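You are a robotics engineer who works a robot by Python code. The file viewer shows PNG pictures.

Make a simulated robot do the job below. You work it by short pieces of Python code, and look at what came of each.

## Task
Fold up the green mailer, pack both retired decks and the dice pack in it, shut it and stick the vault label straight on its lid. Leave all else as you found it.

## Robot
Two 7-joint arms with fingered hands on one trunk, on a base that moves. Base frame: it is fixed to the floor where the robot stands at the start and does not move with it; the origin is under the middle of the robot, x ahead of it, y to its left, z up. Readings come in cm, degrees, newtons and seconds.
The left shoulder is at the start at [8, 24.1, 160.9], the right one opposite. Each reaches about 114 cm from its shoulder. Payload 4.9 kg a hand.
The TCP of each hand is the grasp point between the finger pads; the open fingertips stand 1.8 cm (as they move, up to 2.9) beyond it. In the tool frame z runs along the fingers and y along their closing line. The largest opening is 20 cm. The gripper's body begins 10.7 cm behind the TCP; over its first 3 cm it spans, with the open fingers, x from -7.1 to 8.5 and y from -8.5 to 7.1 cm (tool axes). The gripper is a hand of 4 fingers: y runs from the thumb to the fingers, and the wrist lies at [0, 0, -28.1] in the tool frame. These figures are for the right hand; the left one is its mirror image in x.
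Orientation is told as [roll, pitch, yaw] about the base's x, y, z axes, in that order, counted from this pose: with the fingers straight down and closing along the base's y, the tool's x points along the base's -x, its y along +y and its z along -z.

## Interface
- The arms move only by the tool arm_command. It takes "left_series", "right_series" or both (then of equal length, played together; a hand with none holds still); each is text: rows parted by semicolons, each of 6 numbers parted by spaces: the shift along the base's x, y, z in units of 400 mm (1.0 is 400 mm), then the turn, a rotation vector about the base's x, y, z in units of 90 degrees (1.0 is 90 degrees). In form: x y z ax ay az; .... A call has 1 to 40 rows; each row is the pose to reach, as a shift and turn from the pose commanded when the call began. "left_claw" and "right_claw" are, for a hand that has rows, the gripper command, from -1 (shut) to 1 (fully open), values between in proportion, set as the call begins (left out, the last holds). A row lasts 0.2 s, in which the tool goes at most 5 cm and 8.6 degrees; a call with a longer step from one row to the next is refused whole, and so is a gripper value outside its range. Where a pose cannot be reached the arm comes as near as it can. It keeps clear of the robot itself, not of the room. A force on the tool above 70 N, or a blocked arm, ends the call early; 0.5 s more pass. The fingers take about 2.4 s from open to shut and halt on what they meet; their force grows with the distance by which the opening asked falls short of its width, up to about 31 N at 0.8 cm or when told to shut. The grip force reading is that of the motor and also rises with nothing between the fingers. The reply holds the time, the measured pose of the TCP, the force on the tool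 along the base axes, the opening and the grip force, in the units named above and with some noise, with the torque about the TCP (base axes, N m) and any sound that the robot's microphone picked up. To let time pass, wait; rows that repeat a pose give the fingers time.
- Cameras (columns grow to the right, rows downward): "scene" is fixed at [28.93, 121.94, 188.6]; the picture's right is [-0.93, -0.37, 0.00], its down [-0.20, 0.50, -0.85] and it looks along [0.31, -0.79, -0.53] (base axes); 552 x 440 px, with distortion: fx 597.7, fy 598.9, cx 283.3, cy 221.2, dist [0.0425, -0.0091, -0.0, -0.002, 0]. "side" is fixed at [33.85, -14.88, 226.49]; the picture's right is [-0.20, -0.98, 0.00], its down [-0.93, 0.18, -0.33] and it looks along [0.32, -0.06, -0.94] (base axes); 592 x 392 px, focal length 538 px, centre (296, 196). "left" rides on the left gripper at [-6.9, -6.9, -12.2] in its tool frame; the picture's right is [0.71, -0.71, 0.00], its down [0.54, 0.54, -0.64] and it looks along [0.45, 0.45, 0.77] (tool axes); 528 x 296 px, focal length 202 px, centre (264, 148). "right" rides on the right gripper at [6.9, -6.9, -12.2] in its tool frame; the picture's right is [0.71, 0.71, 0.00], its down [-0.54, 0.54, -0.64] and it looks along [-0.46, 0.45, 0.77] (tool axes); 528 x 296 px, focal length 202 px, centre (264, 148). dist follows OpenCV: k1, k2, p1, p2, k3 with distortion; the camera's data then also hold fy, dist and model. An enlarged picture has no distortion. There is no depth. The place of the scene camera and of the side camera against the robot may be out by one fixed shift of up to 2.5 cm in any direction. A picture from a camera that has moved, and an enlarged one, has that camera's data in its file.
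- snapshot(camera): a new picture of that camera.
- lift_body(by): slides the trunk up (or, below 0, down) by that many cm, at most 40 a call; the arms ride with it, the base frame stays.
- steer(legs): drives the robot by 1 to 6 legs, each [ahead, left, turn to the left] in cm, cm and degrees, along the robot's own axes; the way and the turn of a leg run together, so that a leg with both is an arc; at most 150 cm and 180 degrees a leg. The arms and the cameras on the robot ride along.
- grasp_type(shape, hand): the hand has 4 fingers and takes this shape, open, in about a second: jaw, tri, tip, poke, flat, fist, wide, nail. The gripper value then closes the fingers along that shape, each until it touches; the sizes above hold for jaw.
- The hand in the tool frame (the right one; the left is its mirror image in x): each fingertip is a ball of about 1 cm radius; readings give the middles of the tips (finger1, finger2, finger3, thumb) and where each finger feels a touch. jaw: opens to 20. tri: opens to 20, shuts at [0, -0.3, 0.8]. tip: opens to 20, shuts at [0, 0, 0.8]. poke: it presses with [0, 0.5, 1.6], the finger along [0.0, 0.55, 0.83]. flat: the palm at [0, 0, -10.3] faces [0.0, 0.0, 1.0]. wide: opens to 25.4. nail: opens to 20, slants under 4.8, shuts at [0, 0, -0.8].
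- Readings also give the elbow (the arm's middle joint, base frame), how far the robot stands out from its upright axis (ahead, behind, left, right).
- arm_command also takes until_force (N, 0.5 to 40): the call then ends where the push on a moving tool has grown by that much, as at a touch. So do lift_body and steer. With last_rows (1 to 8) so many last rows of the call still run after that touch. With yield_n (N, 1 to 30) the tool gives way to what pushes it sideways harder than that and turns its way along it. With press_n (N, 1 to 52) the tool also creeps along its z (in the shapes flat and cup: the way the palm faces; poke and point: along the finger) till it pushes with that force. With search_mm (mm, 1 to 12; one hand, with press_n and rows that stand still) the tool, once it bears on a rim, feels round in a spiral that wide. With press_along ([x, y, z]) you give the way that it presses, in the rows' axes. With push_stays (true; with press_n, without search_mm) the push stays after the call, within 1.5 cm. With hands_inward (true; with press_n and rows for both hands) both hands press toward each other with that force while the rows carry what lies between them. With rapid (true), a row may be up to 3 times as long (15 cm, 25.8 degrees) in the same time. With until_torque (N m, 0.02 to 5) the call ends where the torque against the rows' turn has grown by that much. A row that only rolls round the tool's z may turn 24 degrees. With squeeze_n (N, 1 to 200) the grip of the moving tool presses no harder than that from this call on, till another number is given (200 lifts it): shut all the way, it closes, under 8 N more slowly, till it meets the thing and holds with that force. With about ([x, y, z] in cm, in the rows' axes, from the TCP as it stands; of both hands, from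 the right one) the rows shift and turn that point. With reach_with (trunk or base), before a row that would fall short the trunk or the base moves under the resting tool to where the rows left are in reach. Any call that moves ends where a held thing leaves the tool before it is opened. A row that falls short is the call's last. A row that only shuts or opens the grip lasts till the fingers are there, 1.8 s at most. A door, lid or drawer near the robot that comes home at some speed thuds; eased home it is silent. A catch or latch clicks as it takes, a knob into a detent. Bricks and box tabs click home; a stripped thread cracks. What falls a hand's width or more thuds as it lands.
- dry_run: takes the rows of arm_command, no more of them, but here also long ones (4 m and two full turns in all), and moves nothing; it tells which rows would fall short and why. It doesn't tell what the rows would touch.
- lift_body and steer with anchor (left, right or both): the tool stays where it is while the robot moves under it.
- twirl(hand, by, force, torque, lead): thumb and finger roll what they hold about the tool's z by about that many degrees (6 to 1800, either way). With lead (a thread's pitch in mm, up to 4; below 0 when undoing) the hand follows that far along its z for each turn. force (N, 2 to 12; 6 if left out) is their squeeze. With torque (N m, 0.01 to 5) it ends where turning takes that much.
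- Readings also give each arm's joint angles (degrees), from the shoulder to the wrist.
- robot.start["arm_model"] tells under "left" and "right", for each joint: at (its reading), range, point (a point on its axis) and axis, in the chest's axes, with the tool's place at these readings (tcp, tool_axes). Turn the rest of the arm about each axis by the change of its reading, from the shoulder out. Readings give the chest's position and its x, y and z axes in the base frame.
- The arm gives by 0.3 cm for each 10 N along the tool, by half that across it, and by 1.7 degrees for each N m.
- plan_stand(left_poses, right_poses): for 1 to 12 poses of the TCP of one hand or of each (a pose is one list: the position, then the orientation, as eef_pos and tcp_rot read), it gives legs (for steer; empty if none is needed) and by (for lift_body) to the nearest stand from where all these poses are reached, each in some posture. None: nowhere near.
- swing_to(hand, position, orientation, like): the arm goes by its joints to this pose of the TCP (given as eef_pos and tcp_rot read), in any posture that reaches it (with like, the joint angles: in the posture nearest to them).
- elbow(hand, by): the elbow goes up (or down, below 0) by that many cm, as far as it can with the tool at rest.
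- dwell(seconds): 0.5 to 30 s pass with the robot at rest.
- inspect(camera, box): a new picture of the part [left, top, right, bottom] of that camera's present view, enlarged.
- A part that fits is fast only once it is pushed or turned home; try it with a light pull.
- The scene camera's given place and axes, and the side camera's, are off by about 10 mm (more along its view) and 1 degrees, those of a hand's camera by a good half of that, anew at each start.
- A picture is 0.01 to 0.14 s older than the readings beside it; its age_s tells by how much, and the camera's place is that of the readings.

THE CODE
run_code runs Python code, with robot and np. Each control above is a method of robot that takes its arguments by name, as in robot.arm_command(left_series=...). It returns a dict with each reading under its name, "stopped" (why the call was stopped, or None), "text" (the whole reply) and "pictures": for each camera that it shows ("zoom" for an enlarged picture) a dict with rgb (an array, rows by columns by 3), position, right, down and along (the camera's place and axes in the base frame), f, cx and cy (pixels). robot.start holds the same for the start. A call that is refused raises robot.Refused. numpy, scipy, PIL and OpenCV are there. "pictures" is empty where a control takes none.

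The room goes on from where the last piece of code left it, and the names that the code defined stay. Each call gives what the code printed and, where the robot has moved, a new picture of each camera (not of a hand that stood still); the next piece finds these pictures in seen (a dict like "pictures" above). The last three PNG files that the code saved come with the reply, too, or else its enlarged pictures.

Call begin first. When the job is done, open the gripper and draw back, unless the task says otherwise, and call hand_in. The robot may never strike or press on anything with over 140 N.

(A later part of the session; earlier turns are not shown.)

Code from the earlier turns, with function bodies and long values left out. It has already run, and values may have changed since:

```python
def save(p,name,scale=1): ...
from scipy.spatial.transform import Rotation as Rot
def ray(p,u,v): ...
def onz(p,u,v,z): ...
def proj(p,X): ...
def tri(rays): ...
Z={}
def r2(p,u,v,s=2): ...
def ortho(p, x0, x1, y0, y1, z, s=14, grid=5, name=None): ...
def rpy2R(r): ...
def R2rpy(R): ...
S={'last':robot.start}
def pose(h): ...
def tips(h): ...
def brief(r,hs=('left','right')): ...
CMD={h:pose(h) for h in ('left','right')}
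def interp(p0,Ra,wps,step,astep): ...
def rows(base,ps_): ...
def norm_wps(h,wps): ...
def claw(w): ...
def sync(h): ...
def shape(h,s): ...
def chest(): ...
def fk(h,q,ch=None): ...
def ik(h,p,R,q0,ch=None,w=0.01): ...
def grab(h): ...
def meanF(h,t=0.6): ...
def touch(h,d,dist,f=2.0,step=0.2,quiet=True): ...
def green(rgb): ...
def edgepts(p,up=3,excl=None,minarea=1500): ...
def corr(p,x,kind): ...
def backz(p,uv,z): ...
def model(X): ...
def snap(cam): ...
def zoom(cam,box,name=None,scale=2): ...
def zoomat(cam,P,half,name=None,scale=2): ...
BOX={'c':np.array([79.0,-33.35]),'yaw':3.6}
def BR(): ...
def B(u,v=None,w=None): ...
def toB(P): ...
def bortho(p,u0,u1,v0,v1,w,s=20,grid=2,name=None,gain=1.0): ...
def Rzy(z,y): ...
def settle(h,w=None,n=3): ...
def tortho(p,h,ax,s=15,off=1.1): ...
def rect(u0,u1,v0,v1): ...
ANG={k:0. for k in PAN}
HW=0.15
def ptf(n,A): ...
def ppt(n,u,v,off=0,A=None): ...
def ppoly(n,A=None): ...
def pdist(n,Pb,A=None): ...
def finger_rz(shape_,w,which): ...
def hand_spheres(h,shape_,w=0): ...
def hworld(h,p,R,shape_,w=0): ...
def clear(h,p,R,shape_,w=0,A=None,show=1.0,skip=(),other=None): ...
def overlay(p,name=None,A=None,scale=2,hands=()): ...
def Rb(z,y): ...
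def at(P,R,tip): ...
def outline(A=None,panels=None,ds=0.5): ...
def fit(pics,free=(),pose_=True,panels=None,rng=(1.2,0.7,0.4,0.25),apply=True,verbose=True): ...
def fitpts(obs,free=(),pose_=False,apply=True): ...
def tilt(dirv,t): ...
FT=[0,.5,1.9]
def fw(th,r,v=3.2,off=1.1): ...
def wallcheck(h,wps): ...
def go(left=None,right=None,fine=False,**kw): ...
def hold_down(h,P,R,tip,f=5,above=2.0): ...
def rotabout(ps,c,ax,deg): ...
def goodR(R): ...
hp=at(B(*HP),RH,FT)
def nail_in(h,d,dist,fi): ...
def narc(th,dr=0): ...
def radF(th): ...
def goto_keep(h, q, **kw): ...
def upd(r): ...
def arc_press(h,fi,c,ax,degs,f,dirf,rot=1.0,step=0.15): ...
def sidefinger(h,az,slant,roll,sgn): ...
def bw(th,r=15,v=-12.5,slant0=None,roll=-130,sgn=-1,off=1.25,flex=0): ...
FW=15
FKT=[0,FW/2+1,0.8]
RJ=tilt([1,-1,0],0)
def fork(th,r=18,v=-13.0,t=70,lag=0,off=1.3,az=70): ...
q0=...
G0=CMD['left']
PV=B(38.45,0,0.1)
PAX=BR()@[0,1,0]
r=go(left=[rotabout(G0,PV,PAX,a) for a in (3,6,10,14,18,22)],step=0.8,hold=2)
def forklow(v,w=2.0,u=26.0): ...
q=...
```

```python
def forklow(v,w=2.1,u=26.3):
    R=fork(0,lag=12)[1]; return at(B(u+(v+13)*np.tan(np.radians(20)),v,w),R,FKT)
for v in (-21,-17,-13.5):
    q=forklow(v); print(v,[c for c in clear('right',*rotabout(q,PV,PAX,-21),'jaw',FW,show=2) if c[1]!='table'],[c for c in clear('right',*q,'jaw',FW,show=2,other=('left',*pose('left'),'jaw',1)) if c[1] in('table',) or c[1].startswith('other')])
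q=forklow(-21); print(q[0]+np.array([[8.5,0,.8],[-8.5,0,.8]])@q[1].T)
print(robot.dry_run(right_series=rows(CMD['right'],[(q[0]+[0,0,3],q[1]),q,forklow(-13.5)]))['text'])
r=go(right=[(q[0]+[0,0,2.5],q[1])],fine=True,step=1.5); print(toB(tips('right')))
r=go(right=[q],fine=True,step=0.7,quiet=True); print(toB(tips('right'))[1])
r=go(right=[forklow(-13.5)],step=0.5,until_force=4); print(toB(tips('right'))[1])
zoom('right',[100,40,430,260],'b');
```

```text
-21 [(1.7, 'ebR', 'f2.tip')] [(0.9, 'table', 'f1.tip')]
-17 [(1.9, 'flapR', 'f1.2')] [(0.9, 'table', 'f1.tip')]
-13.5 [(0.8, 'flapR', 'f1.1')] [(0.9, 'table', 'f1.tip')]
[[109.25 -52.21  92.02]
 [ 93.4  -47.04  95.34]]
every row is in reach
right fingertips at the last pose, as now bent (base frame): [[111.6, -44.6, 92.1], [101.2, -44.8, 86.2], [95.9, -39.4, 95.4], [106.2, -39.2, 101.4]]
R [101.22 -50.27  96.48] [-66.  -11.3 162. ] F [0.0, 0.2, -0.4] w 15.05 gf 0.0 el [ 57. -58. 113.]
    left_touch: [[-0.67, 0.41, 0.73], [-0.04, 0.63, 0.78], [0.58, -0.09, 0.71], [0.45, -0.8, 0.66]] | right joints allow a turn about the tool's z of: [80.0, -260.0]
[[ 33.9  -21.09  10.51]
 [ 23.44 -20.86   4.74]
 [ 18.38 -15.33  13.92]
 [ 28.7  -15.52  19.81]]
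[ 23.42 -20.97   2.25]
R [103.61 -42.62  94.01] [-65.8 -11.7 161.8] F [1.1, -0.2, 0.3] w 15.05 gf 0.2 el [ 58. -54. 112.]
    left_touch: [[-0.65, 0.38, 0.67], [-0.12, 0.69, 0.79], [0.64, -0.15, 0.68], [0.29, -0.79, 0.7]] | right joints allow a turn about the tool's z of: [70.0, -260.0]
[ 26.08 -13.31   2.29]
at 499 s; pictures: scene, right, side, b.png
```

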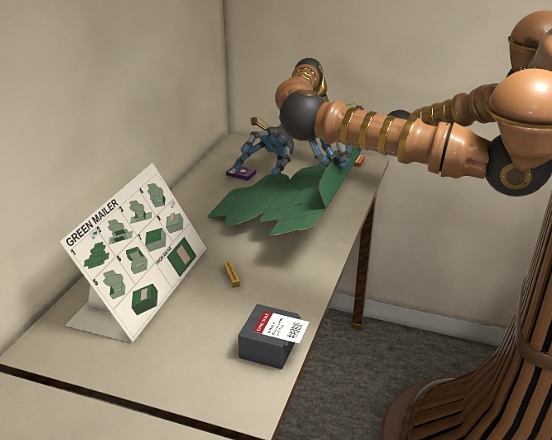

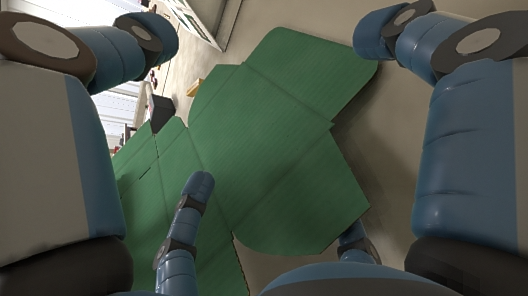

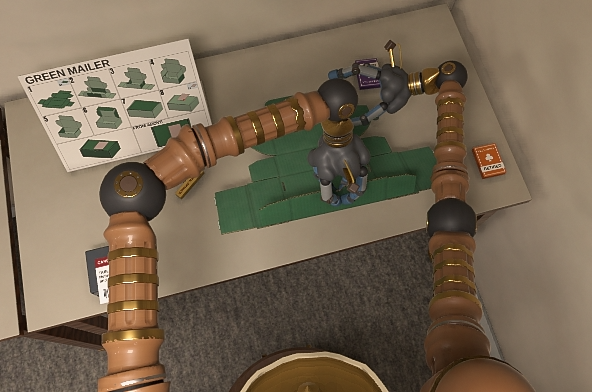

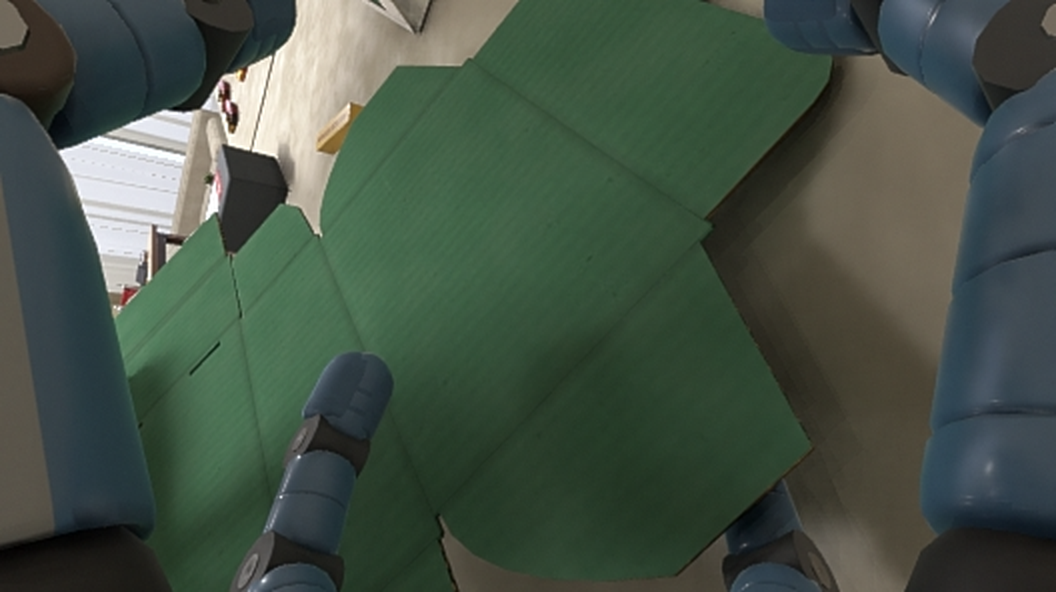

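```python
r=go(left=[rotabout(G0,PV,PAX,14),rotabout(G0,PV,PAX,7),(G0[0]+[0,0,0.1],G0[1])],right=[forklow(-12.6,2.3,26.0),fork(8,lag=8,v=-12.6),fork(10,lag=8,v=-12.6)],step=0.7,hold=1)
settle('left',5)
go(left=[CMD['left'][0]+[0,0,12]],quiet=True)
shape('left','flat')
RH=tilt([0.1,-1,0],35); HP=(0.5,3,1.45); hp=at(B(*HP),RH,FT)
for th in (10,45,80): print(clear('left',*hp,'flat',A={'back':th,'lid':12},skip=('floor',),other=('right',*fork(th,lag=10),'jaw',FW)))
go(left=[(hp[0]+[0,0,14],RH)],quiet=True)
hold_down('left',B(*HP),RH,FT,f=28,above=3)
ANG['back']=8;ANG['lid']=4
p=zoomat('scene',B(14,0,5),28); p2=zoomat('side',B(8,0,5),38); fit([p,p2],free=('back','lid'),rng=(1.5,1,.7,.4,.3),panels=['inL','inR','lid','tuck','flapL','ebL','ebR']); overlay(p,'a');
```

```text
L [ 66.85 -32.93  89.85] [  -0.2    0.3 -132.3] F [-0.4, 0.1, -1.0] w 0.89 gf 11.5 el [ 68.   6. 133.]
R [101.01 -41.82  94.33] [-70.6   2.  162.2] F [0.6, 0.2, -0.5] w 15.01 gf 0.1 el [ 53. -53. 105.]
    left_touch: [[-0.72, 0.43, 0.74], [-0.14, 0.58, 0.75], [0.58, -0.08, 0.67], [0.51, -0.84, 0.62]] | right_touch: [-, [-0.23, 8.4, -4.59], -, -] | left joints allow a turn about the tool's z of: [220.0, -140.0] | right joints allow a turn about the tool's z of: [80.0, -260.0]
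[(-0.8, 'efL', 'cam'), (0.3, 'table', 'f0.tip')]
[(-0.8, 'efL', 'cam'), (0.3, 'table', 'f0.tip')]
[(-0.8, 'efL', 'cam'), (0.3, 'table', 'f0.tip')]
L [ 74.81 -27.94  86.6 ] [  36.4    0.5 -171.7] F [-1.4, 6.0, 30.7] w 19.53 gf 0.1 el [ 64.  27. 124.]
    left_mean force: [-0.8, 5.81, 21.87] | left_still pressing with: 28 | left_touch: [[-3.6, 0.29, 3.05], -, [3.54, 0.06, 2.99], -] | right_mean force: [0.41, -0.98, -1.29] | right_touch: [-, [-0.14, 8.54, -3.59], -, -] | left joints allow a turn about the tool's z of: [300.0, -200.0]
fit c [ 74.07 -31.66] yaw 3.60 {'back': 8.6, 'lid': -0.2} n 377 med 0.055 {'lid': 16, 'tuck': 103, 'flapL': 80, 'inL': 54, 'ebL': 47, 'ebR': 25, 'inR': 52}
at 517 s; pictures: scene, right, left, side, a.png
```

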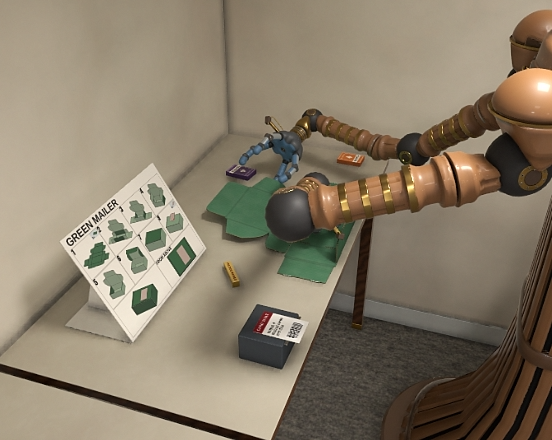

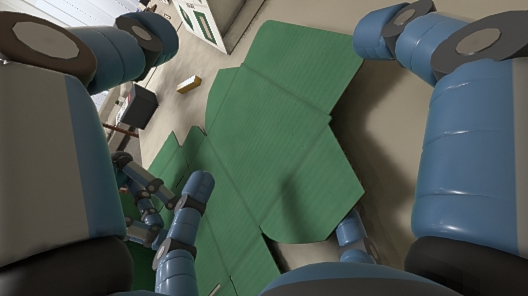

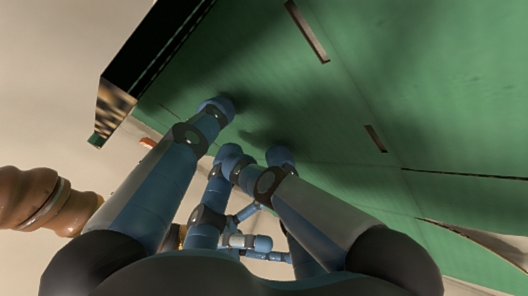

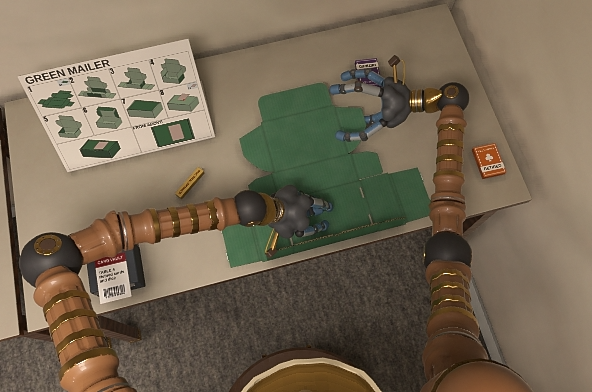

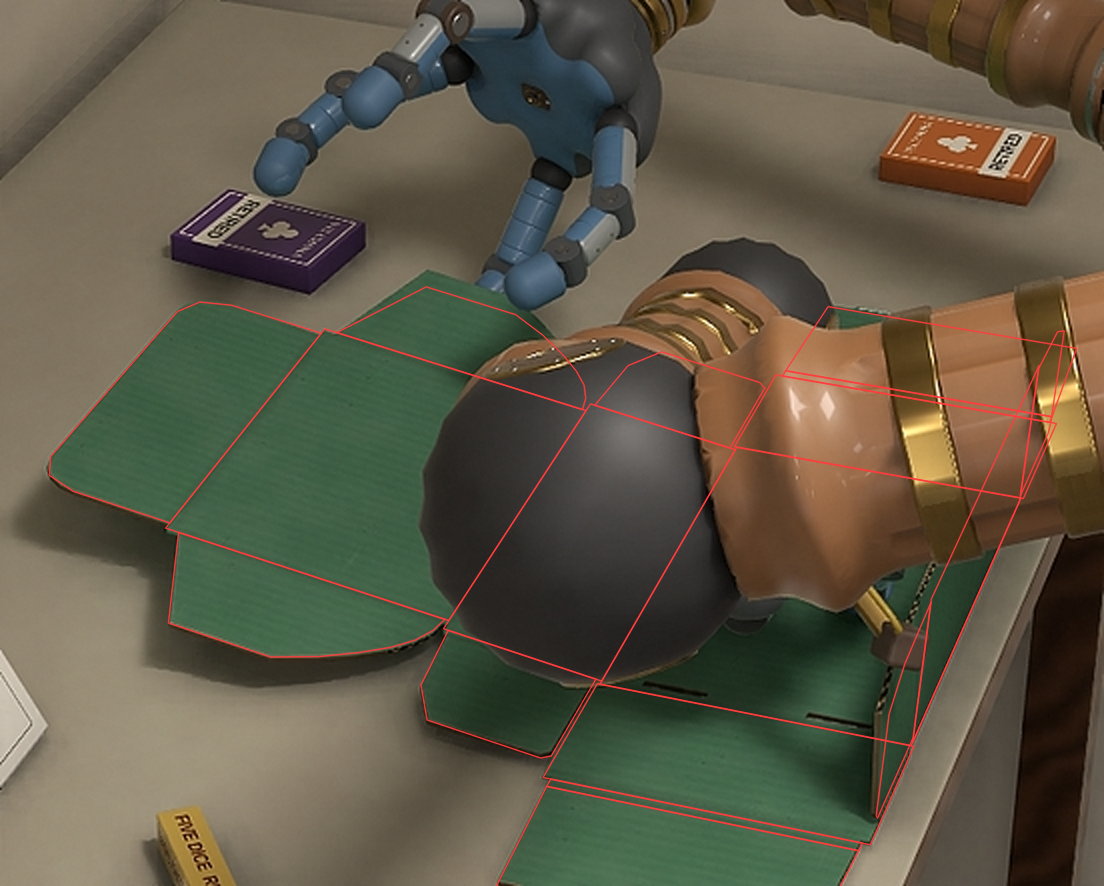

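```python
def fk_(th): return fork(th,lag=np.interp(th,[10,85],[8,18]),v=-12.6,r=17.6-np.interp(th,[10,30],[0,0.1]),t=np.interp(th,[10,30],[70,75]))
print(robot.dry_run(right_series=rows(CMD['right'],[fk_(t) for t in range(15,91,10)]))['text'])
r=go(right=[fk_(t) for t in (14,20,28,36,45)],step=0.7,astep=3,until_force=9,hold=1); print(BR().T@meanF('right',1))
ANG['back']=38;ANG['lid']=12;ANG['flapR']=15
p=zoomat('scene',B(14,0,8),28); p2=zoomat('side',B(8,0,5),38); fit([p,p2],free=('back','lid'),rng=(2,1.5,1,.7,.4,.3),panels=['inL','inR','lid','tuck','flapL','ebL','ebR']); overlay(p,'a');
```

```text
every row is in reach
right fingertips at the last pose, as now bent (base frame): [[81.3, -44.7, 112.6], [85.3, -43.7, 101.4], [74.8, -39.4, 98.0], [70.6, -40.5, 109.2]]
R [ 91.63 -41.99 103.14] [-87.1  30.2 160.4] F [1.0, -1.6, -2.1] w 15.09 gf 0.1 el [ 44. -50.  98.]
    left_still pressing with: 28 | left_touch: [[-3.38, 0.08, 2.98], -, [3.68, -0.17, 3.03], -] | right_touch: [-, [-0.33, 7.75, 0.74], -, -] | right joints allow a turn about the tool's z of: [90.0, -240.0]
[ 0.81 -0.86 -1.68]
fit c [ 74.04 -31.68] yaw 3.68 {'back': 39.5, 'lid': 7.8} n 325 med 0.081 {'lid': 12, 'tuck': 82, 'flapL': 77, 'inL': 45, 'ebL': 34, 'ebR': 16, 'inR': 59}
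at 524 s; pictures: scene, right, left, side, a.png
```

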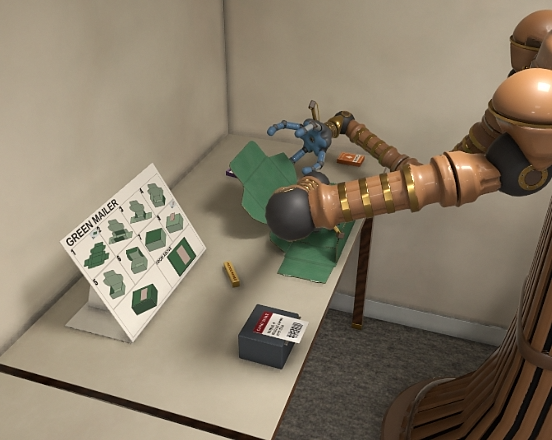

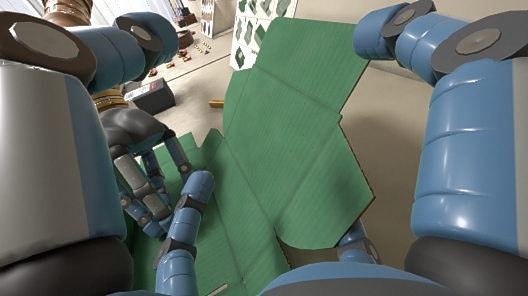

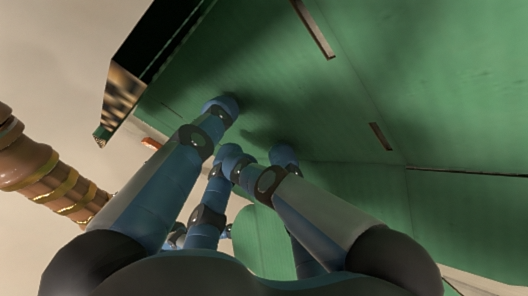

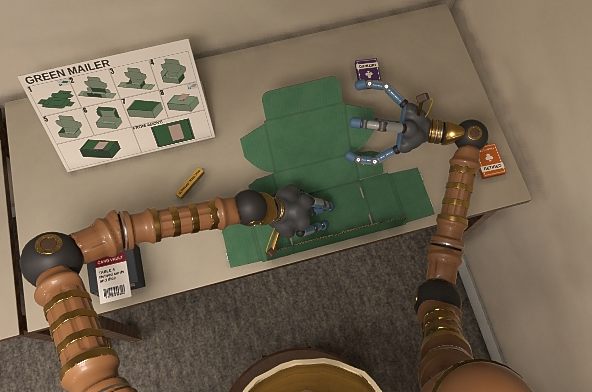

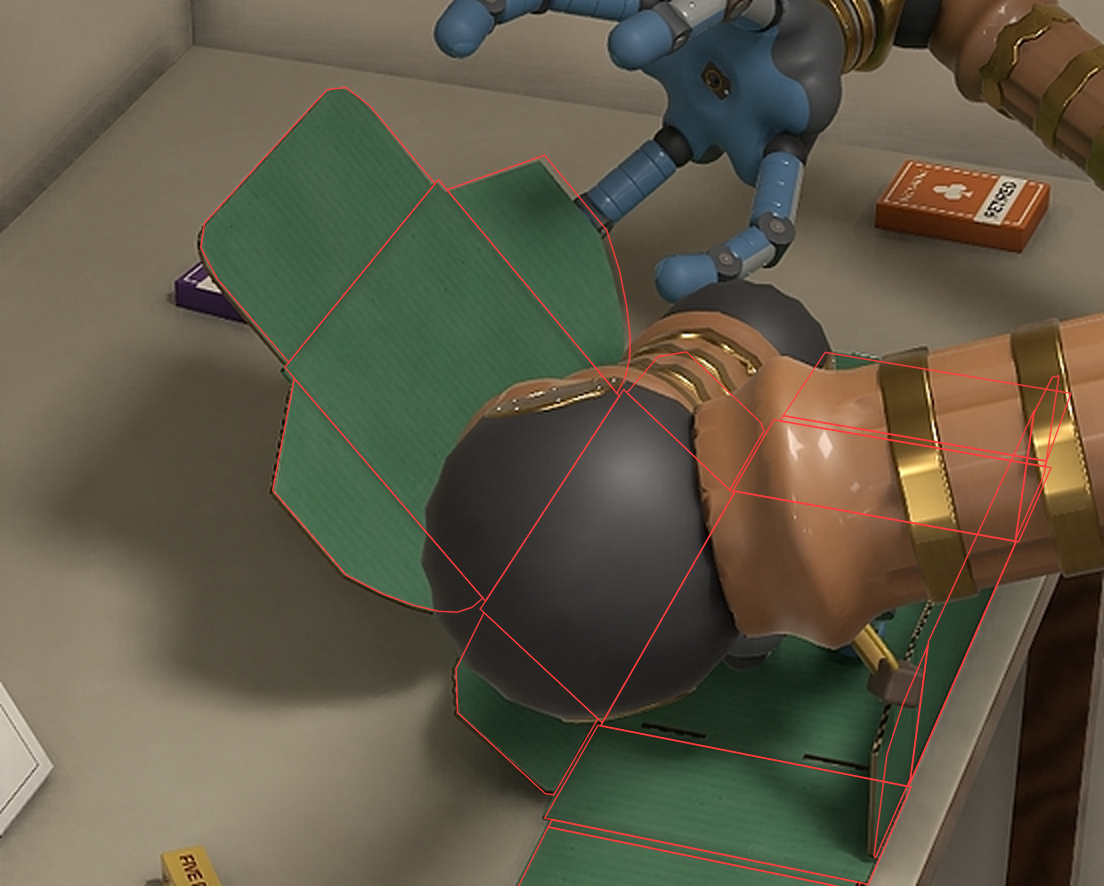

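```python
def fk2(th,lag,r=18.5,t=78,az=75): return fork(th,lag=lag,v=-12.6,r=r,t=t,az=az)
for th,lag in ((90,25),(105,35),(118,42),(130,50),(130,42)):
    A={'back':th-6,'lid':10,'flapR':0}; q=fk2(th,lag)
    print(th,lag,[c for c in clear('right',*q,'jaw',FW,A=A,show=1.5) if not(c[1]=='flapR' and c[2].startswith('f1'))],q[0]-28*q[1][:,2],ik('right',*q,S['last']['right_joint angles']))
for hv,t,du,u in ((18.5,45,0,0),(18.5,45,-0.2,0),(18.5,50,0,0),(19,52,-0.1,0.5),(18.5,52,-0.1,-0.5)):
    q=at(B(u,hv,1.45),tilt([du,-1,0],t),FT); print(hv,t,du,u,clear('left',*q,'flat',A={'back':124,'lid':10},show=1.5,skip=('sideL','spL','inL')))
```

```text
90 25 [(0.9, 'lid', 'f1.tip')] [ 69.65 -70.15 102.47] (array([  36.43,   15.18,   -1.52,   92.42,  105.24, -107.28,   49.3 ]), np.float64(0.006390986351209792), array([ 36.33, -47.02,  93.86]))
105 35 [(0.9, 'lid', 'f1.tip')] [ 64.9  -70.45 100.8 ] (array([  38.4 ,   10.19,    0.05,   96.74,  107.73, -110.93,   45.49]), np.float64(0.007736538284760146), array([ 33.03, -45.23,  92.65]))
118 42 [(0.9, 'lid', 'f1.tip')] [ 61.15 -70.7   97.89] (array([  48.93,    6.17,   -8.33,   97.81,  110.34, -114.  ,   38.17]), np.float64(0.03418497401870865), array([ 29.92, -44.08,  91.91]))
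130 50 [(0.9, 'lid', 'f1.tip')] [ 58.05 -70.89  94.88] (array([  99.43,    5.88,  -60.08,   97.2 ,  113.72, -114.  ,   30.37]), np.float64(0.15487375205065163), array([ 26.1 , -44.92,  91.66]))
130 42 [(0.9, 'lid', 'f1.tip')] [ 58.79 -70.85  92.8 ] (array([ 101.83,    7.61,  -64.98,   93.76,  116.01, -114.  ,   19.75]), np.float64(0.12823462964323354), array([ 25.75, -46.05,  91.84]))
18.5 45 0 0 [(0.3, 'table', 'f0.tip'), (0.4, 'ebL', 'f2.2'), (1.4, 'flapL', 'f1.1')]
18.5 45 -0.2 0 [(-0.5, 'ebL', 'f2.2'), (0.3, 'table', 'f0.tip'), (1.4, 'flapL', 'f1.1')]
18.5 50 0 0 [(0.3, 'table', 'f0.tip'), (0.5, 'ebL', 'f2.2')]
19 52 -0.1 0.5 [(0.2, 'ebL', 'f2.2'), (0.3, 'table', 'f0.tip')]
18.5 52 -0.1 -0.5 [(0.3, 'table', 'f0.tip'), (0.4, 'ebL', 'f2.2')]
at 524 s; pictures: none, as the robot has not moved
```

```python
def fk3(th): return fork(th,lag=np.interp(th,[10,85,130],[8,20,48]),v=-12.6,r=np.interp(th,[45,90],[17.5,18.2]),t=np.interp(th,[45,100],[75,66]),az=np.interp(th,[45,110],[70,85]))
for th in (80,100,115,130):
    A={'back':th-6,'lid':10,'flapR':20}; q=fk3(th)
    print(th,[c for c in clear('right',*q,'jaw',FW,A=A,show=1.5) if not(c[1]=='flapR' and c[2].startswith('f1'))],q[0]-28*q[1][:,2])
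print(robot.dry_run(right_series=rows(CMD['right'],[fk3(t) for t in range(55,136,10)]))['text'])
r=go(right=[fk3(t) for t in (53,61,70,78)],step=0.7,astep=3,until_force=9,hold=1); print(BR().T@meanF('right',1))
r=go(right=[fk3(t) for t in (70,60,52,46)],step=1,astep=3,hold=1); print(BR().T@meanF('right',1))
go(left=[CMD['left'][0]+BR()@[1,0,3],CMD['left'][0]+BR()@[1,0,10]],quiet=True)
RH=tilt([-0.03,-1,0],48); HP=(-0.6,19.3,1.45); hp=at(B(*HP),RH,FT); print(clear('left',*hp,'flat',A={'back':124,'lid':10},show=1.5,skip=('sideL','spL','inL')),hp[0]-28*RH[:,2])
go(left=[(hp[0]+[0,0,10],RH)],quiet=True)
hold_down('left',B(*HP),RH,FT,f=36,above=3)
ANG['back']=50;ANG['lid']=-3;ANG['flapR']=5
p=zoomat('scene',B(14,0,8),28); p2=zoomat('side',B(8,0,5),38); fit([p,p2],free=('back','lid'),rng=(2,1.5,1,.7,.4,.3),panels=['inL','inR','lid','tuck','flapL','ebL','ebR']); overlay(p2,'a');
```

```text
80 [(0.9, 'lid', 'f1.tip')] [ 70.23 -68.01 106.2 ]
100 [(-0.6, 'tuck', 'f0.tip'), (0.9, 'lid', 'f1.tip')] [ 62.81 -67.75 105.98]
115 [(0.1, 'tuck', 'f0.tip'), (0.9, 'lid', 'f1.tip'), (1.2, 'front', 'f2.2')] [ 58.13 -68.15 103.83]
130 [(0.9, 'lid', 'f1.tip')] [ 53.78 -68.43  99.64]
every row is in reach
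right fingertips at the last pose, as now bent (base frame): [[63.2, -42.2, 106.8], [70.6, -44.5, 97.6], [62.2, -40.9, 90.0], [54.8, -38.6, 99.0]]
R [ 80.49 -41.58 105.99] [-89.1  57.  160.5] F [1.1, -1.5, -1.4] w 15.1 gf 0.1 el [ 37. -47.  94.]
    left_still pressing with: 28 | left_touch: [[-3.79, 0.04, 3.01], -, [3.73, -0.16, 2.97], -] | right_touch: [-, [-0.35, 8.52, -4.69], -, -] | right joints allow a turn about the tool's z of: [110.0, -220.0]
[ 1.22 -1.15 -0.81]
R [ 91.52 -41.76 103.17] [-87.2  30.1 160.7] F [0.2, 0.5, 0.0] w 15.07 gf 0.0 el [ 44. -50.  98.]
    left_still pressing with: 28 | left_touch: [[-3.19, 0.07, 2.87], -, [3.6, -0.22, 2.83], -] | right joints allow a turn about the tool's z of: [90.0, -240.0]
[ 0.25  0.01 -0.08]
[(0.3, 'table', 'f0.tip'), (1.3, 'ebL', 'f2.2')] [ 71.43  10.08 105.06]
L [ 72.34 -10.25  85.31] [  49.9    0.4 -177.5] F [-2.3, 9.1, 32.6] w 19.54 gf 0.0 el [ 48.  43. 117.]
    left_mean force: [-0.56, 6.86, 20.78] | left_still pressing with: 36 | left_touch: [[-3.53, 0.98, 2.96], -, [3.41, 0.9, 2.88], -] | right_mean force: [0.44, -0.32, -0.33] | right_touch: [-, [-0.27, 8.43, -4.8], -, -] | left joints allow a turn about the tool's z of: [120.0, -270.0]
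fit c [ 73.64 -31.35] yaw 3.19 {'back': 44.8, 'lid': -0.0} n 392 med 0.066 {'lid': 13, 'tuck': 82, 'flapL': 80, 'inL': 24, 'ebL': 40, 'ebR': 36, 'inR': 117}
at 545 s; pictures: scene, left, side, a.png
```

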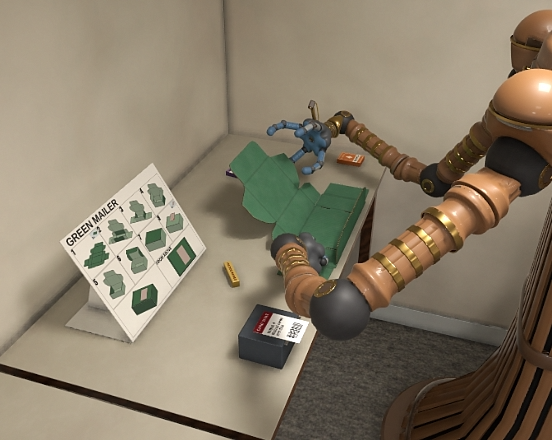

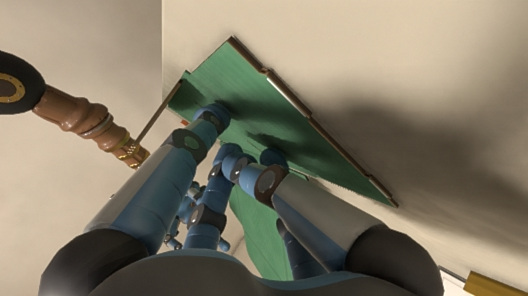

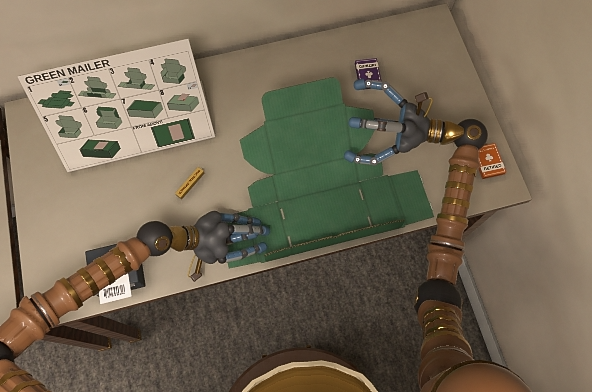

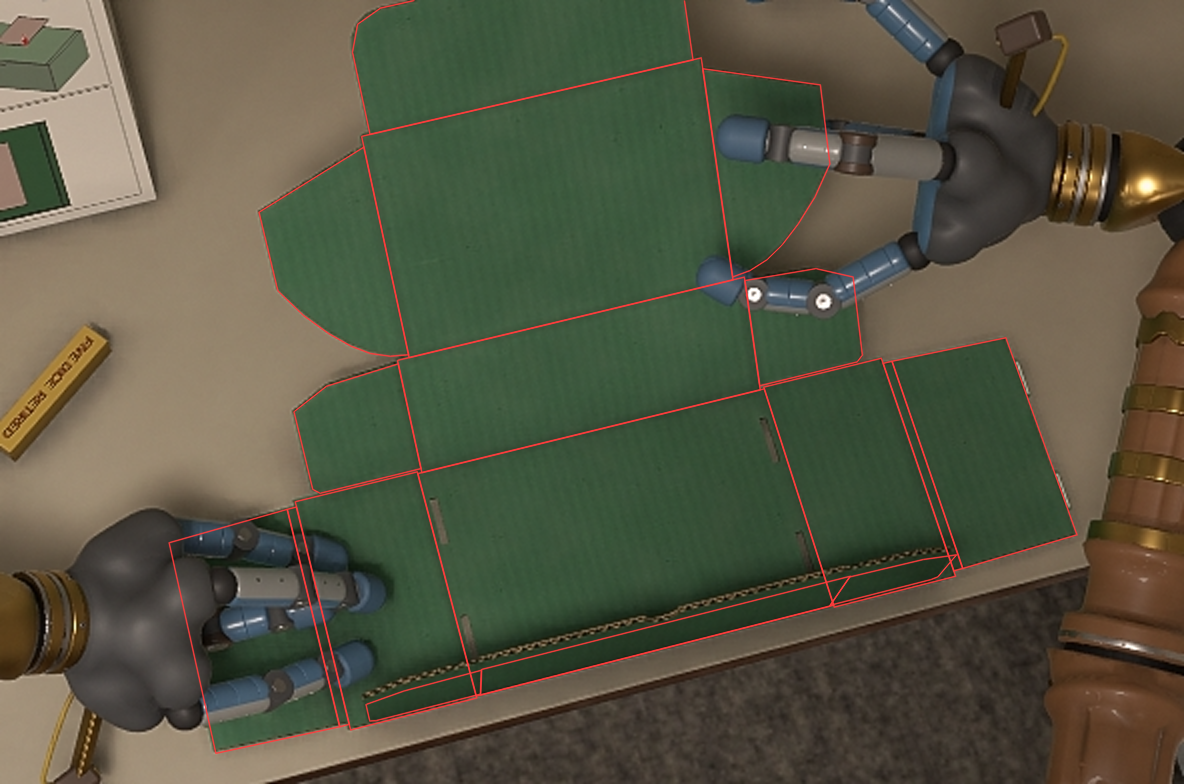

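```python
ANG['front']=92
def fk3(th): return fork(th,lag=np.interp(th,[10,85,100,130],[8,18,22,42]),v=-12.6,r=np.interp(th,[45,90],[17.5,18.0]),t=np.interp(th,[45,100],[75,68]),az=np.interp(th,[45,110],[70,85]))
for th in (100,115,130):
    A={'back':th-6,'lid':10,'flapR':20}; q=fk3(th)
    print(th,[c for c in clear('right',*q,'jaw',FW,A=A,show=1.5) if not(c[1]=='flapR' and c[2].startswith('f1'))],q[0]-28*q[1][:,2])
BF=['inL','inR','lid','tuck','flapL','ebL','ebR']
r=go(right=[fk3(t) for t in (53,61,70,78,86,95)],step=0.7,astep=3,until_force=9,hold=1); print(BR().T@meanF('right',1))
ANG['back']=88;ANG['lid']=10;ANG['flapR']=25
p=zoomat('scene',B(4,0,12),28); p2=zoomat('side',B(4,0,5),36); fit([p,p2],free=('back','lid'),rng=(1.5,1,.7,.4,.3),panels=BF); overlay(p,'a'); overlay(p2,'b');
```

```text
100 [(0.8, 'lid', 'f1.tip'), (0.9, 'tuck', 'f0.tip')] [ 62.64 -67.95 103.03]
115 [(-0.9, 'tuck', 'f0.tip'), (-0.0, 'front', 'f2.2'), (0.3, 'efR', 'f2.2'), (0.8, 'lid', 'f1.tip')] [ 58.17 -68.3  101.22]
130 [(0.7, 'tuck', 'f0.tip'), (0.8, 'lid', 'f1.tip')] [ 54.08 -68.53  97.35]
R [ 73.81 -41.74 104.65] [-96.7  72.3 153.9] F [1.7, -1.6, -1.0] w 15.05 gf 0.0 el [ 32. -44.  92.]
    left_still pressing with: 36 | left_touch: [[-3.51, 0.0, 2.99], -, [3.75, -0.02, 3.04], -] | right_touch: [-, [-0.45, 8.49, -3.94], -, -] | right joints allow a turn about the tool's z of: [130.0, -210.0]
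[ 0.97 -0.43 -0.18]
fit c [ 73.86 -30.9 ] yaw 3.14 {'back': 92.2, 'lid': 2.7} n 327 med 0.100 {'lid': 14, 'tuck': 121, 'flapL': 74, 'inL': 22, 'ebL': 28, 'ebR': 18, 'inR': 50}
at 554 s; pictures: scene, right, left, side, a.png, b.png
```

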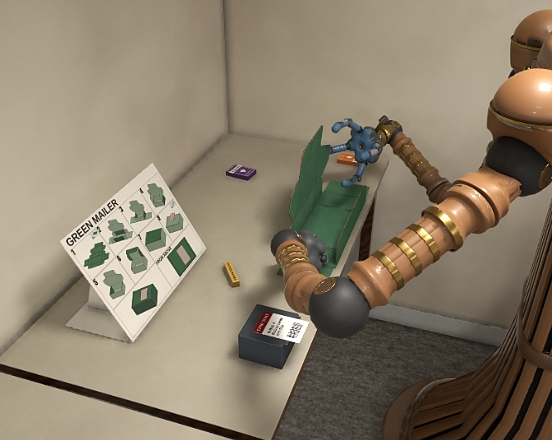

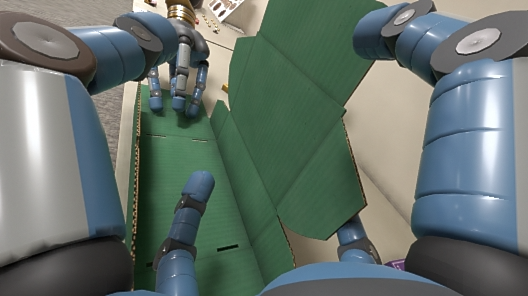

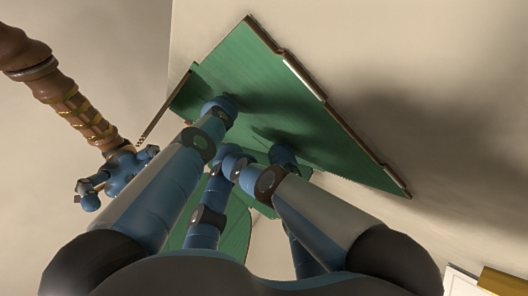

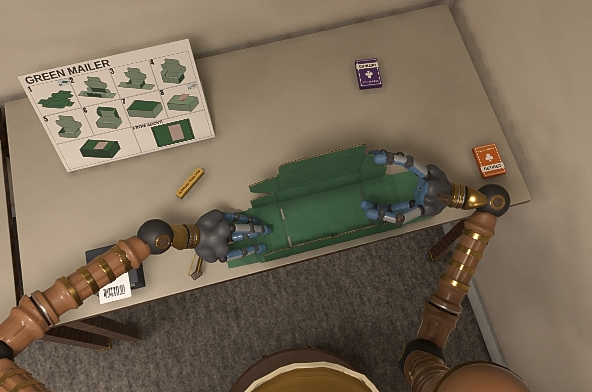

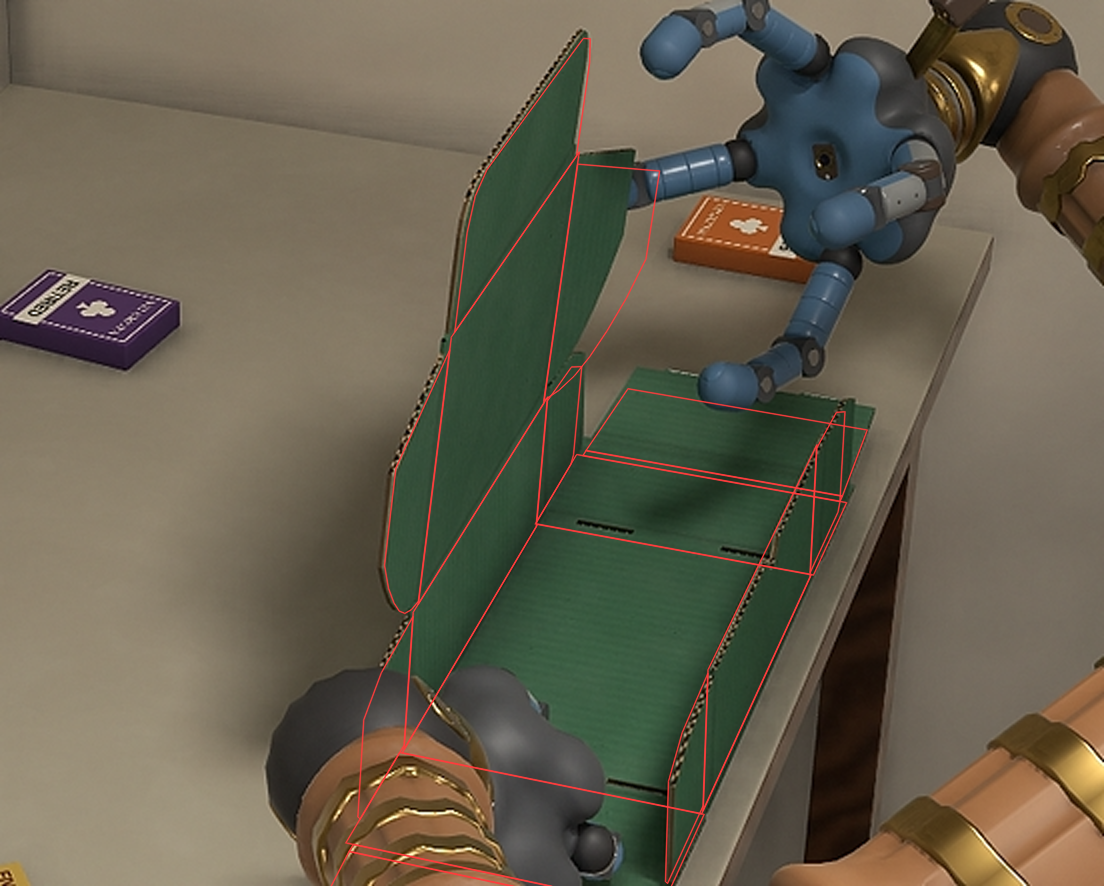

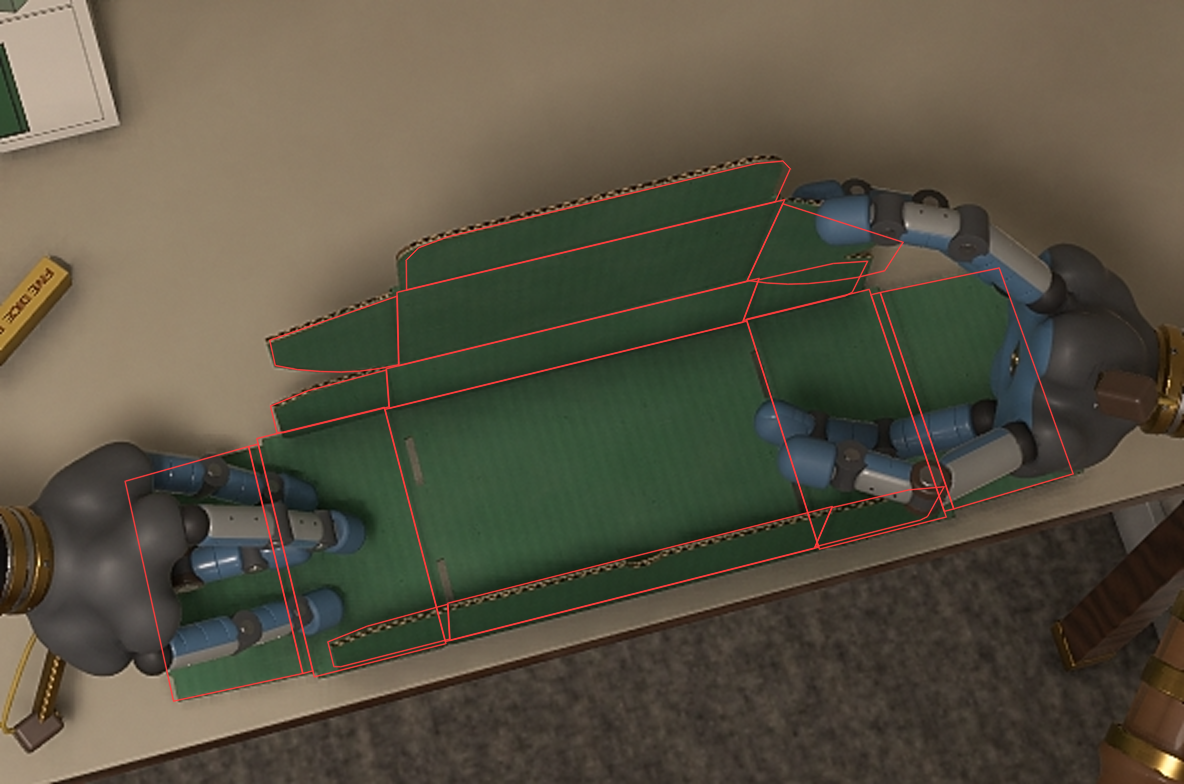

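```python
BOX['c']=np.array([73.7,-31.3])
def fk4(th): return fork(th,lag=np.interp(th,[85,95,110,128],[18,21,36,48]),v=-12.6,r=np.interp(th,[95,115],[18.0,18.4]),t=68,az=np.interp(th,[45,110],[70,85]))
for th in (105,112,120,128):
    A={'back':th-3,'lid':5,'flapR':15}; q=fk4(th)
    print(th,[c for c in clear('right',*q,'jaw',FW,A=A,show=1.5) if not(c[1]=='flapR' and c[2].startswith('f1'))],q[0]-28*q[1][:,2])
r=go(right=[fk4(t) for t in (100,106,112,118,124)],step=0.6,astep=3,until_force=9,hold=1); print(BR().T@meanF('right',1))
ANG['back']=120;ANG['lid']=5;ANG['flapR']=10
p=zoomat('scene',B(0,0,12),28); p2=zoomat('side',B(0,0,5),36); fit([p,p2],free=('back','lid'),rng=(1.5,1,.7,.4,.3),panels=BF); overlay(p,'a')
r=go(right=[fk4(t) for t in (118,110,100,90,80)],step=0.8,astep=3,hold=1)
ANG['back']=90;ANG['lid']=0;ANG['flapR']=0
p=zoomat('scene',B(4,0,12),28); p2=zoomat('side',B(4,0,5),36); fit([p,p2],free=('back','lid'),rng=(1.5,1,.7,.4,.3),panels=BF); overlay(p,'b'); overlay(p2,'c');
```

```text
105 [(-0.4, 'tuck', 'f0.tip'), (0.9, 'lid', 'f1.tip')] [ 61.29 -68.02 104.76]
112 [(-0.4, 'tuck', 'f0.tip'), (0.9, 'lid', 'f1.tip')] [ 59.18 -68.18 104.57]
120 [(0.6, 'tuck', 'f0.tip'), (0.9, 'lid', 'f1.tip')] [ 56.66 -68.32 102.8 ]
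128 [(0.9, 'lid', 'f1.tip')] [ 54.36 -68.44 100.64]
R [ 64.82 -41.98 101.94] [-91.   77.7 159.3] F [0.2, -1.0, 0.0] w 15.05 gf 0.0 el [ 26. -40.  91.]
    left_still pressing with: 36 | left_touch: [[-3.67, 0.02, 2.95], -, [3.77, -0.17, 3.07], -] | right_touch: [-, [-0.68, 8.71, -4.56], -, -] | right joints allow a turn about the tool's z of: [130.0, -200.0]
[ 1.27 -0.66 -0.05]
fit c [ 73.73 -31.23] yaw 2.84 {'back': 117.1, 'lid': 7.8} n 363 med 0.072 {'lid': 76, 'tuck': 37, 'flapL': 49, 'inL': 24, 'ebR': 54, 'ebL': 35, 'inR': 88}
R [ 79.33 -41.31 105.77] [-88.9  59.6 159.2] F [1.1, -0.1, -0.6] w 15.02 gf 0.1 el [ 36. -46.  93.]
    left_still pressing with: 36 | left_touch: [[-3.83, 0.02, 3.07], -, [3.57, -0.26, 2.98], -] | right joints allow a turn about the tool's z of: [110.0, -220.0]
fit c [ 73.73 -31.3 ] yaw 2.77 {'back': 86.5, 'lid': -0.4} n 399 med 0.054 {'lid': 11, 'tuck': 117, 'flapL': 77, 'inL': 22, 'ebL': 31, 'ebR': 42, 'inR': 99}
at 565 s; pictures: scene, right, side, a.png, b.png, c.png
```

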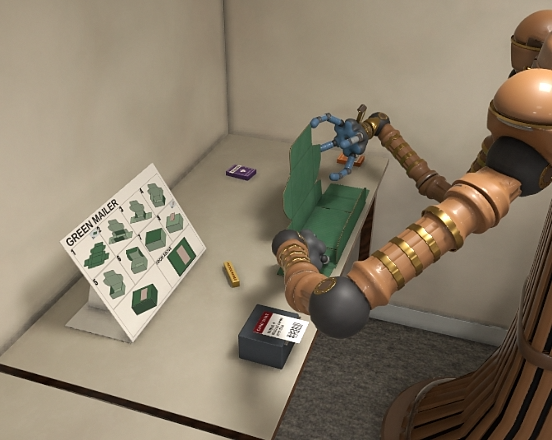

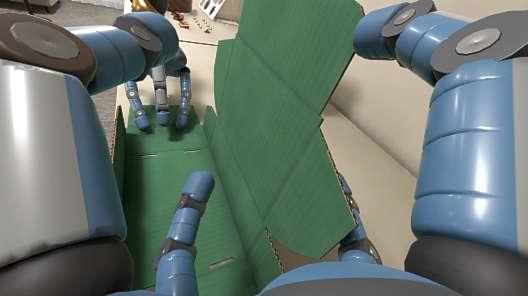

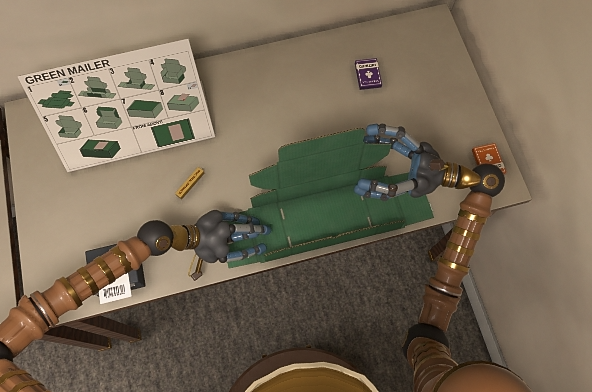

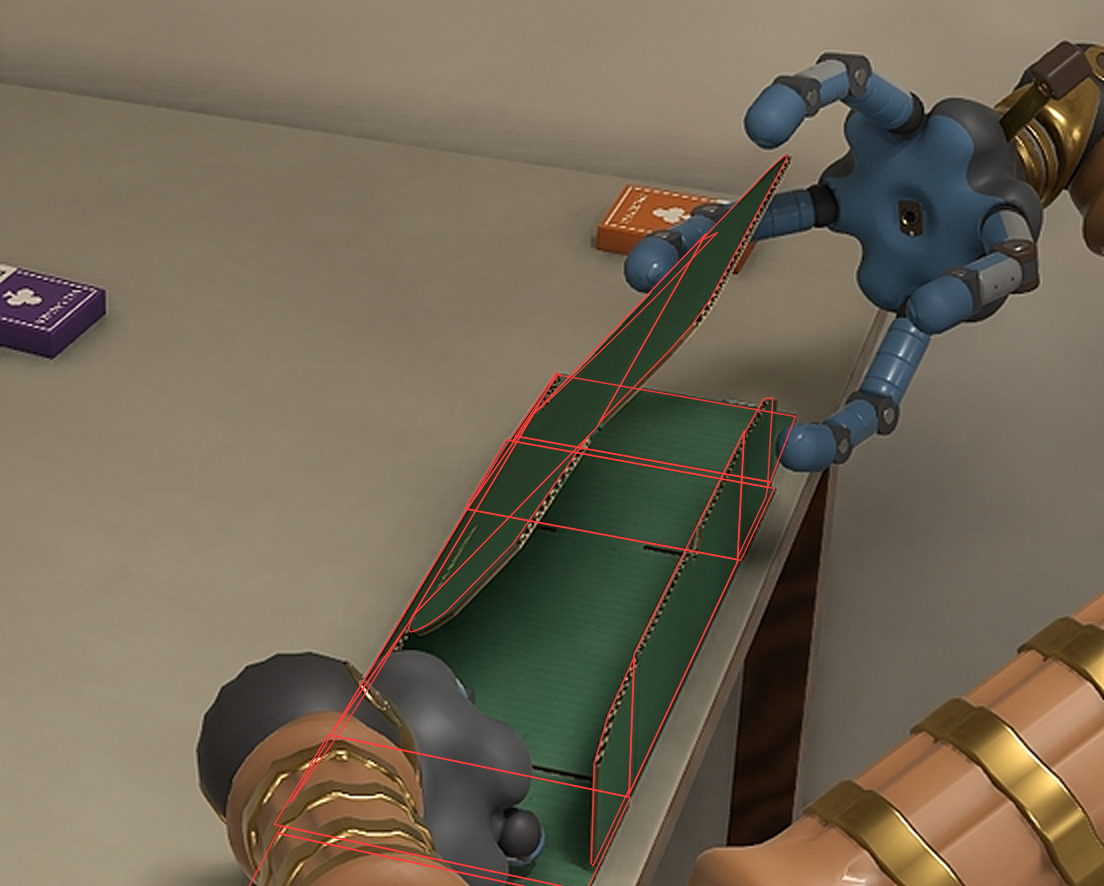

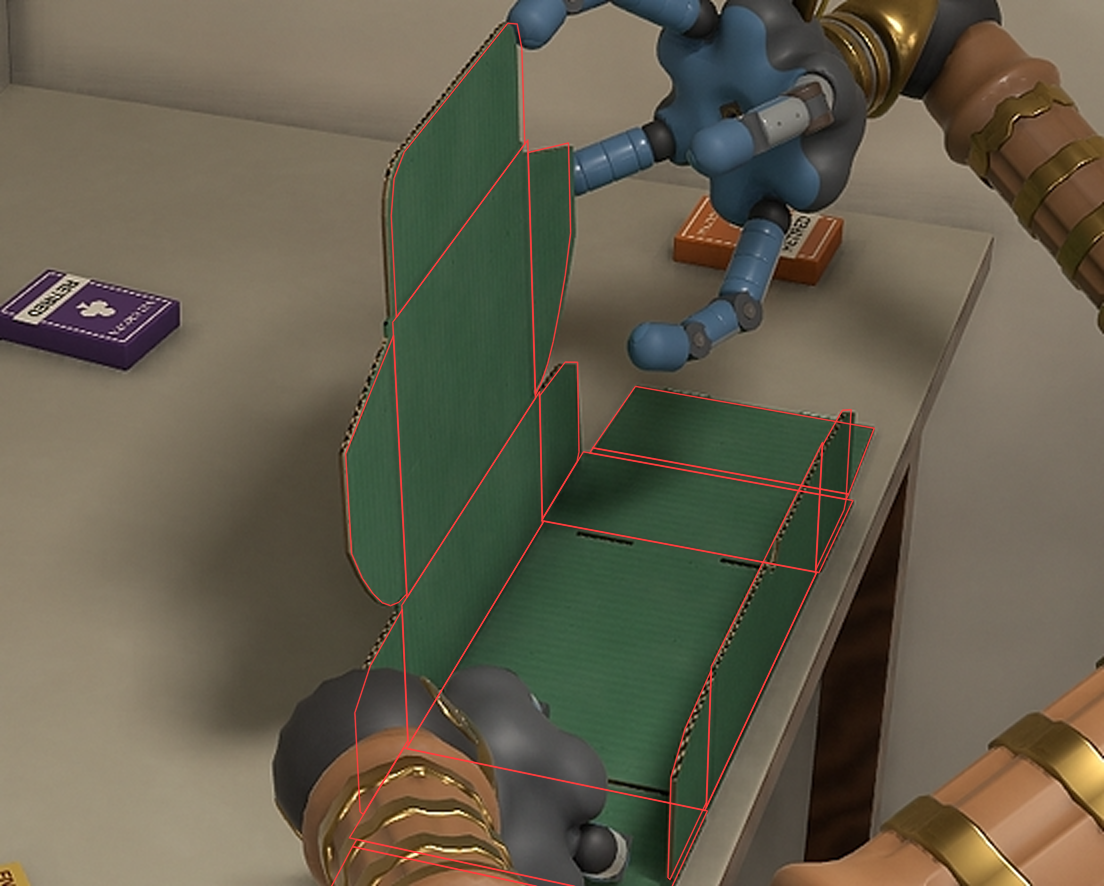

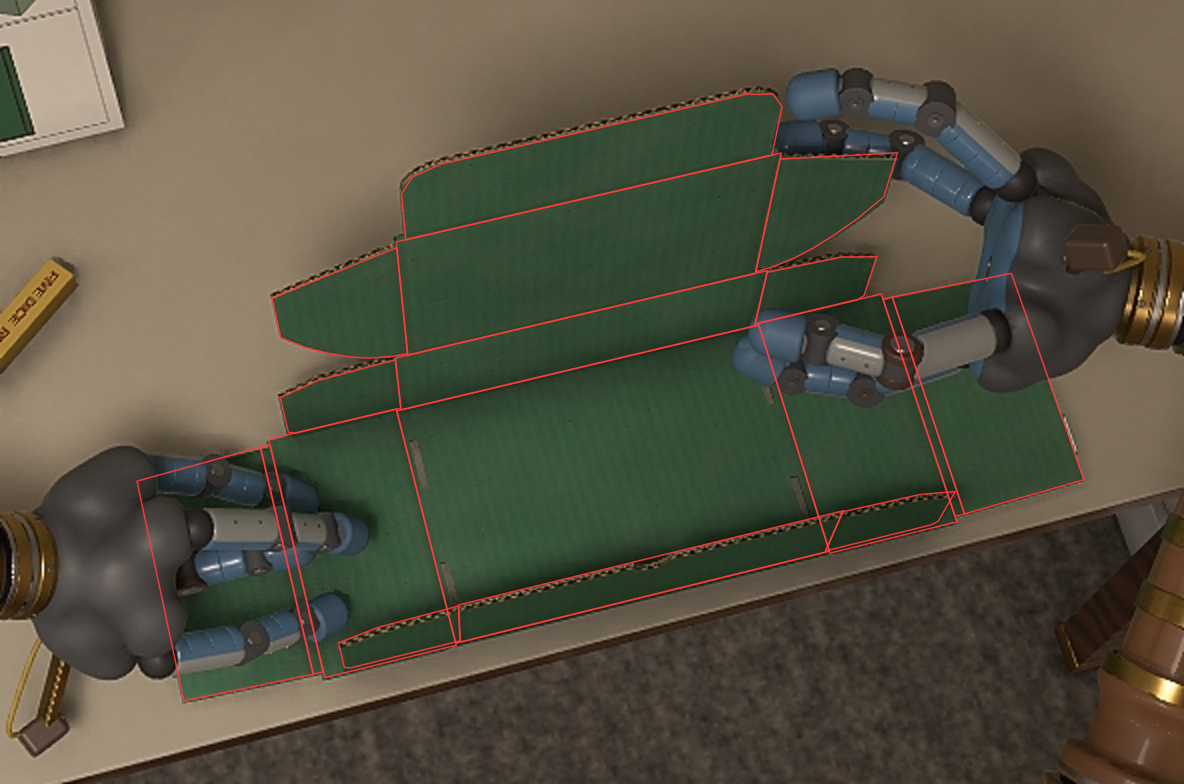

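```python
r=go(right=[fk4(t) for t in (90,100,106,112,118,124,127.5)],step=0.8,astep=3,until_force=9,hold=2,quiet=True)
r=go(right=[fk4(t) for t in (118,110,100,90,82)],step=0.8,astep=3,hold=1,quiet=True)
ANG['back']=90
p=zoomat('scene',B(4,0,12),28); p2=zoomat('side',B(4,0,5),36); fit([p,p2],free=('back','lid'),rng=(1,.7,.4,.3),panels=BF)
r=go(right=[CMD['right'][0]+BR()@[0,-9,1],CMD['right'][0]+BR()@[0,-11,10]],step=1.5)
go(left=[CMD['left'][0]+[0,0,3],CMD['left'][0]+[0,3,14]],quiet=True)
overlay(zoomat('side',B(2,0,5),32),'c');
```

```text
fit c [ 73.71 -31.29] yaw 2.74 {'back': 94.2, 'lid': -11.7} n 258 med 0.045 {'lid': 57, 'flapL': 19, 'inL': 24, 'ebL': 30, 'ebR': 29, 'inR': 99}
R [ 79.12 -52.39 115.85] [-89.5  62.  158.4] F [-0.9, 0.4, 0.2] w 15.04 gf 0.1 el [ 41. -53.  97.]
    left_still pressing with: 36 | left_touch: [[-3.95, 0.14, 3.05], -, [3.58, -0.22, 2.89], -] | right joints allow a turn about the tool's z of: [110.0, -230.0]
at 583 s; pictures: scene, right, left, side, c.png
```

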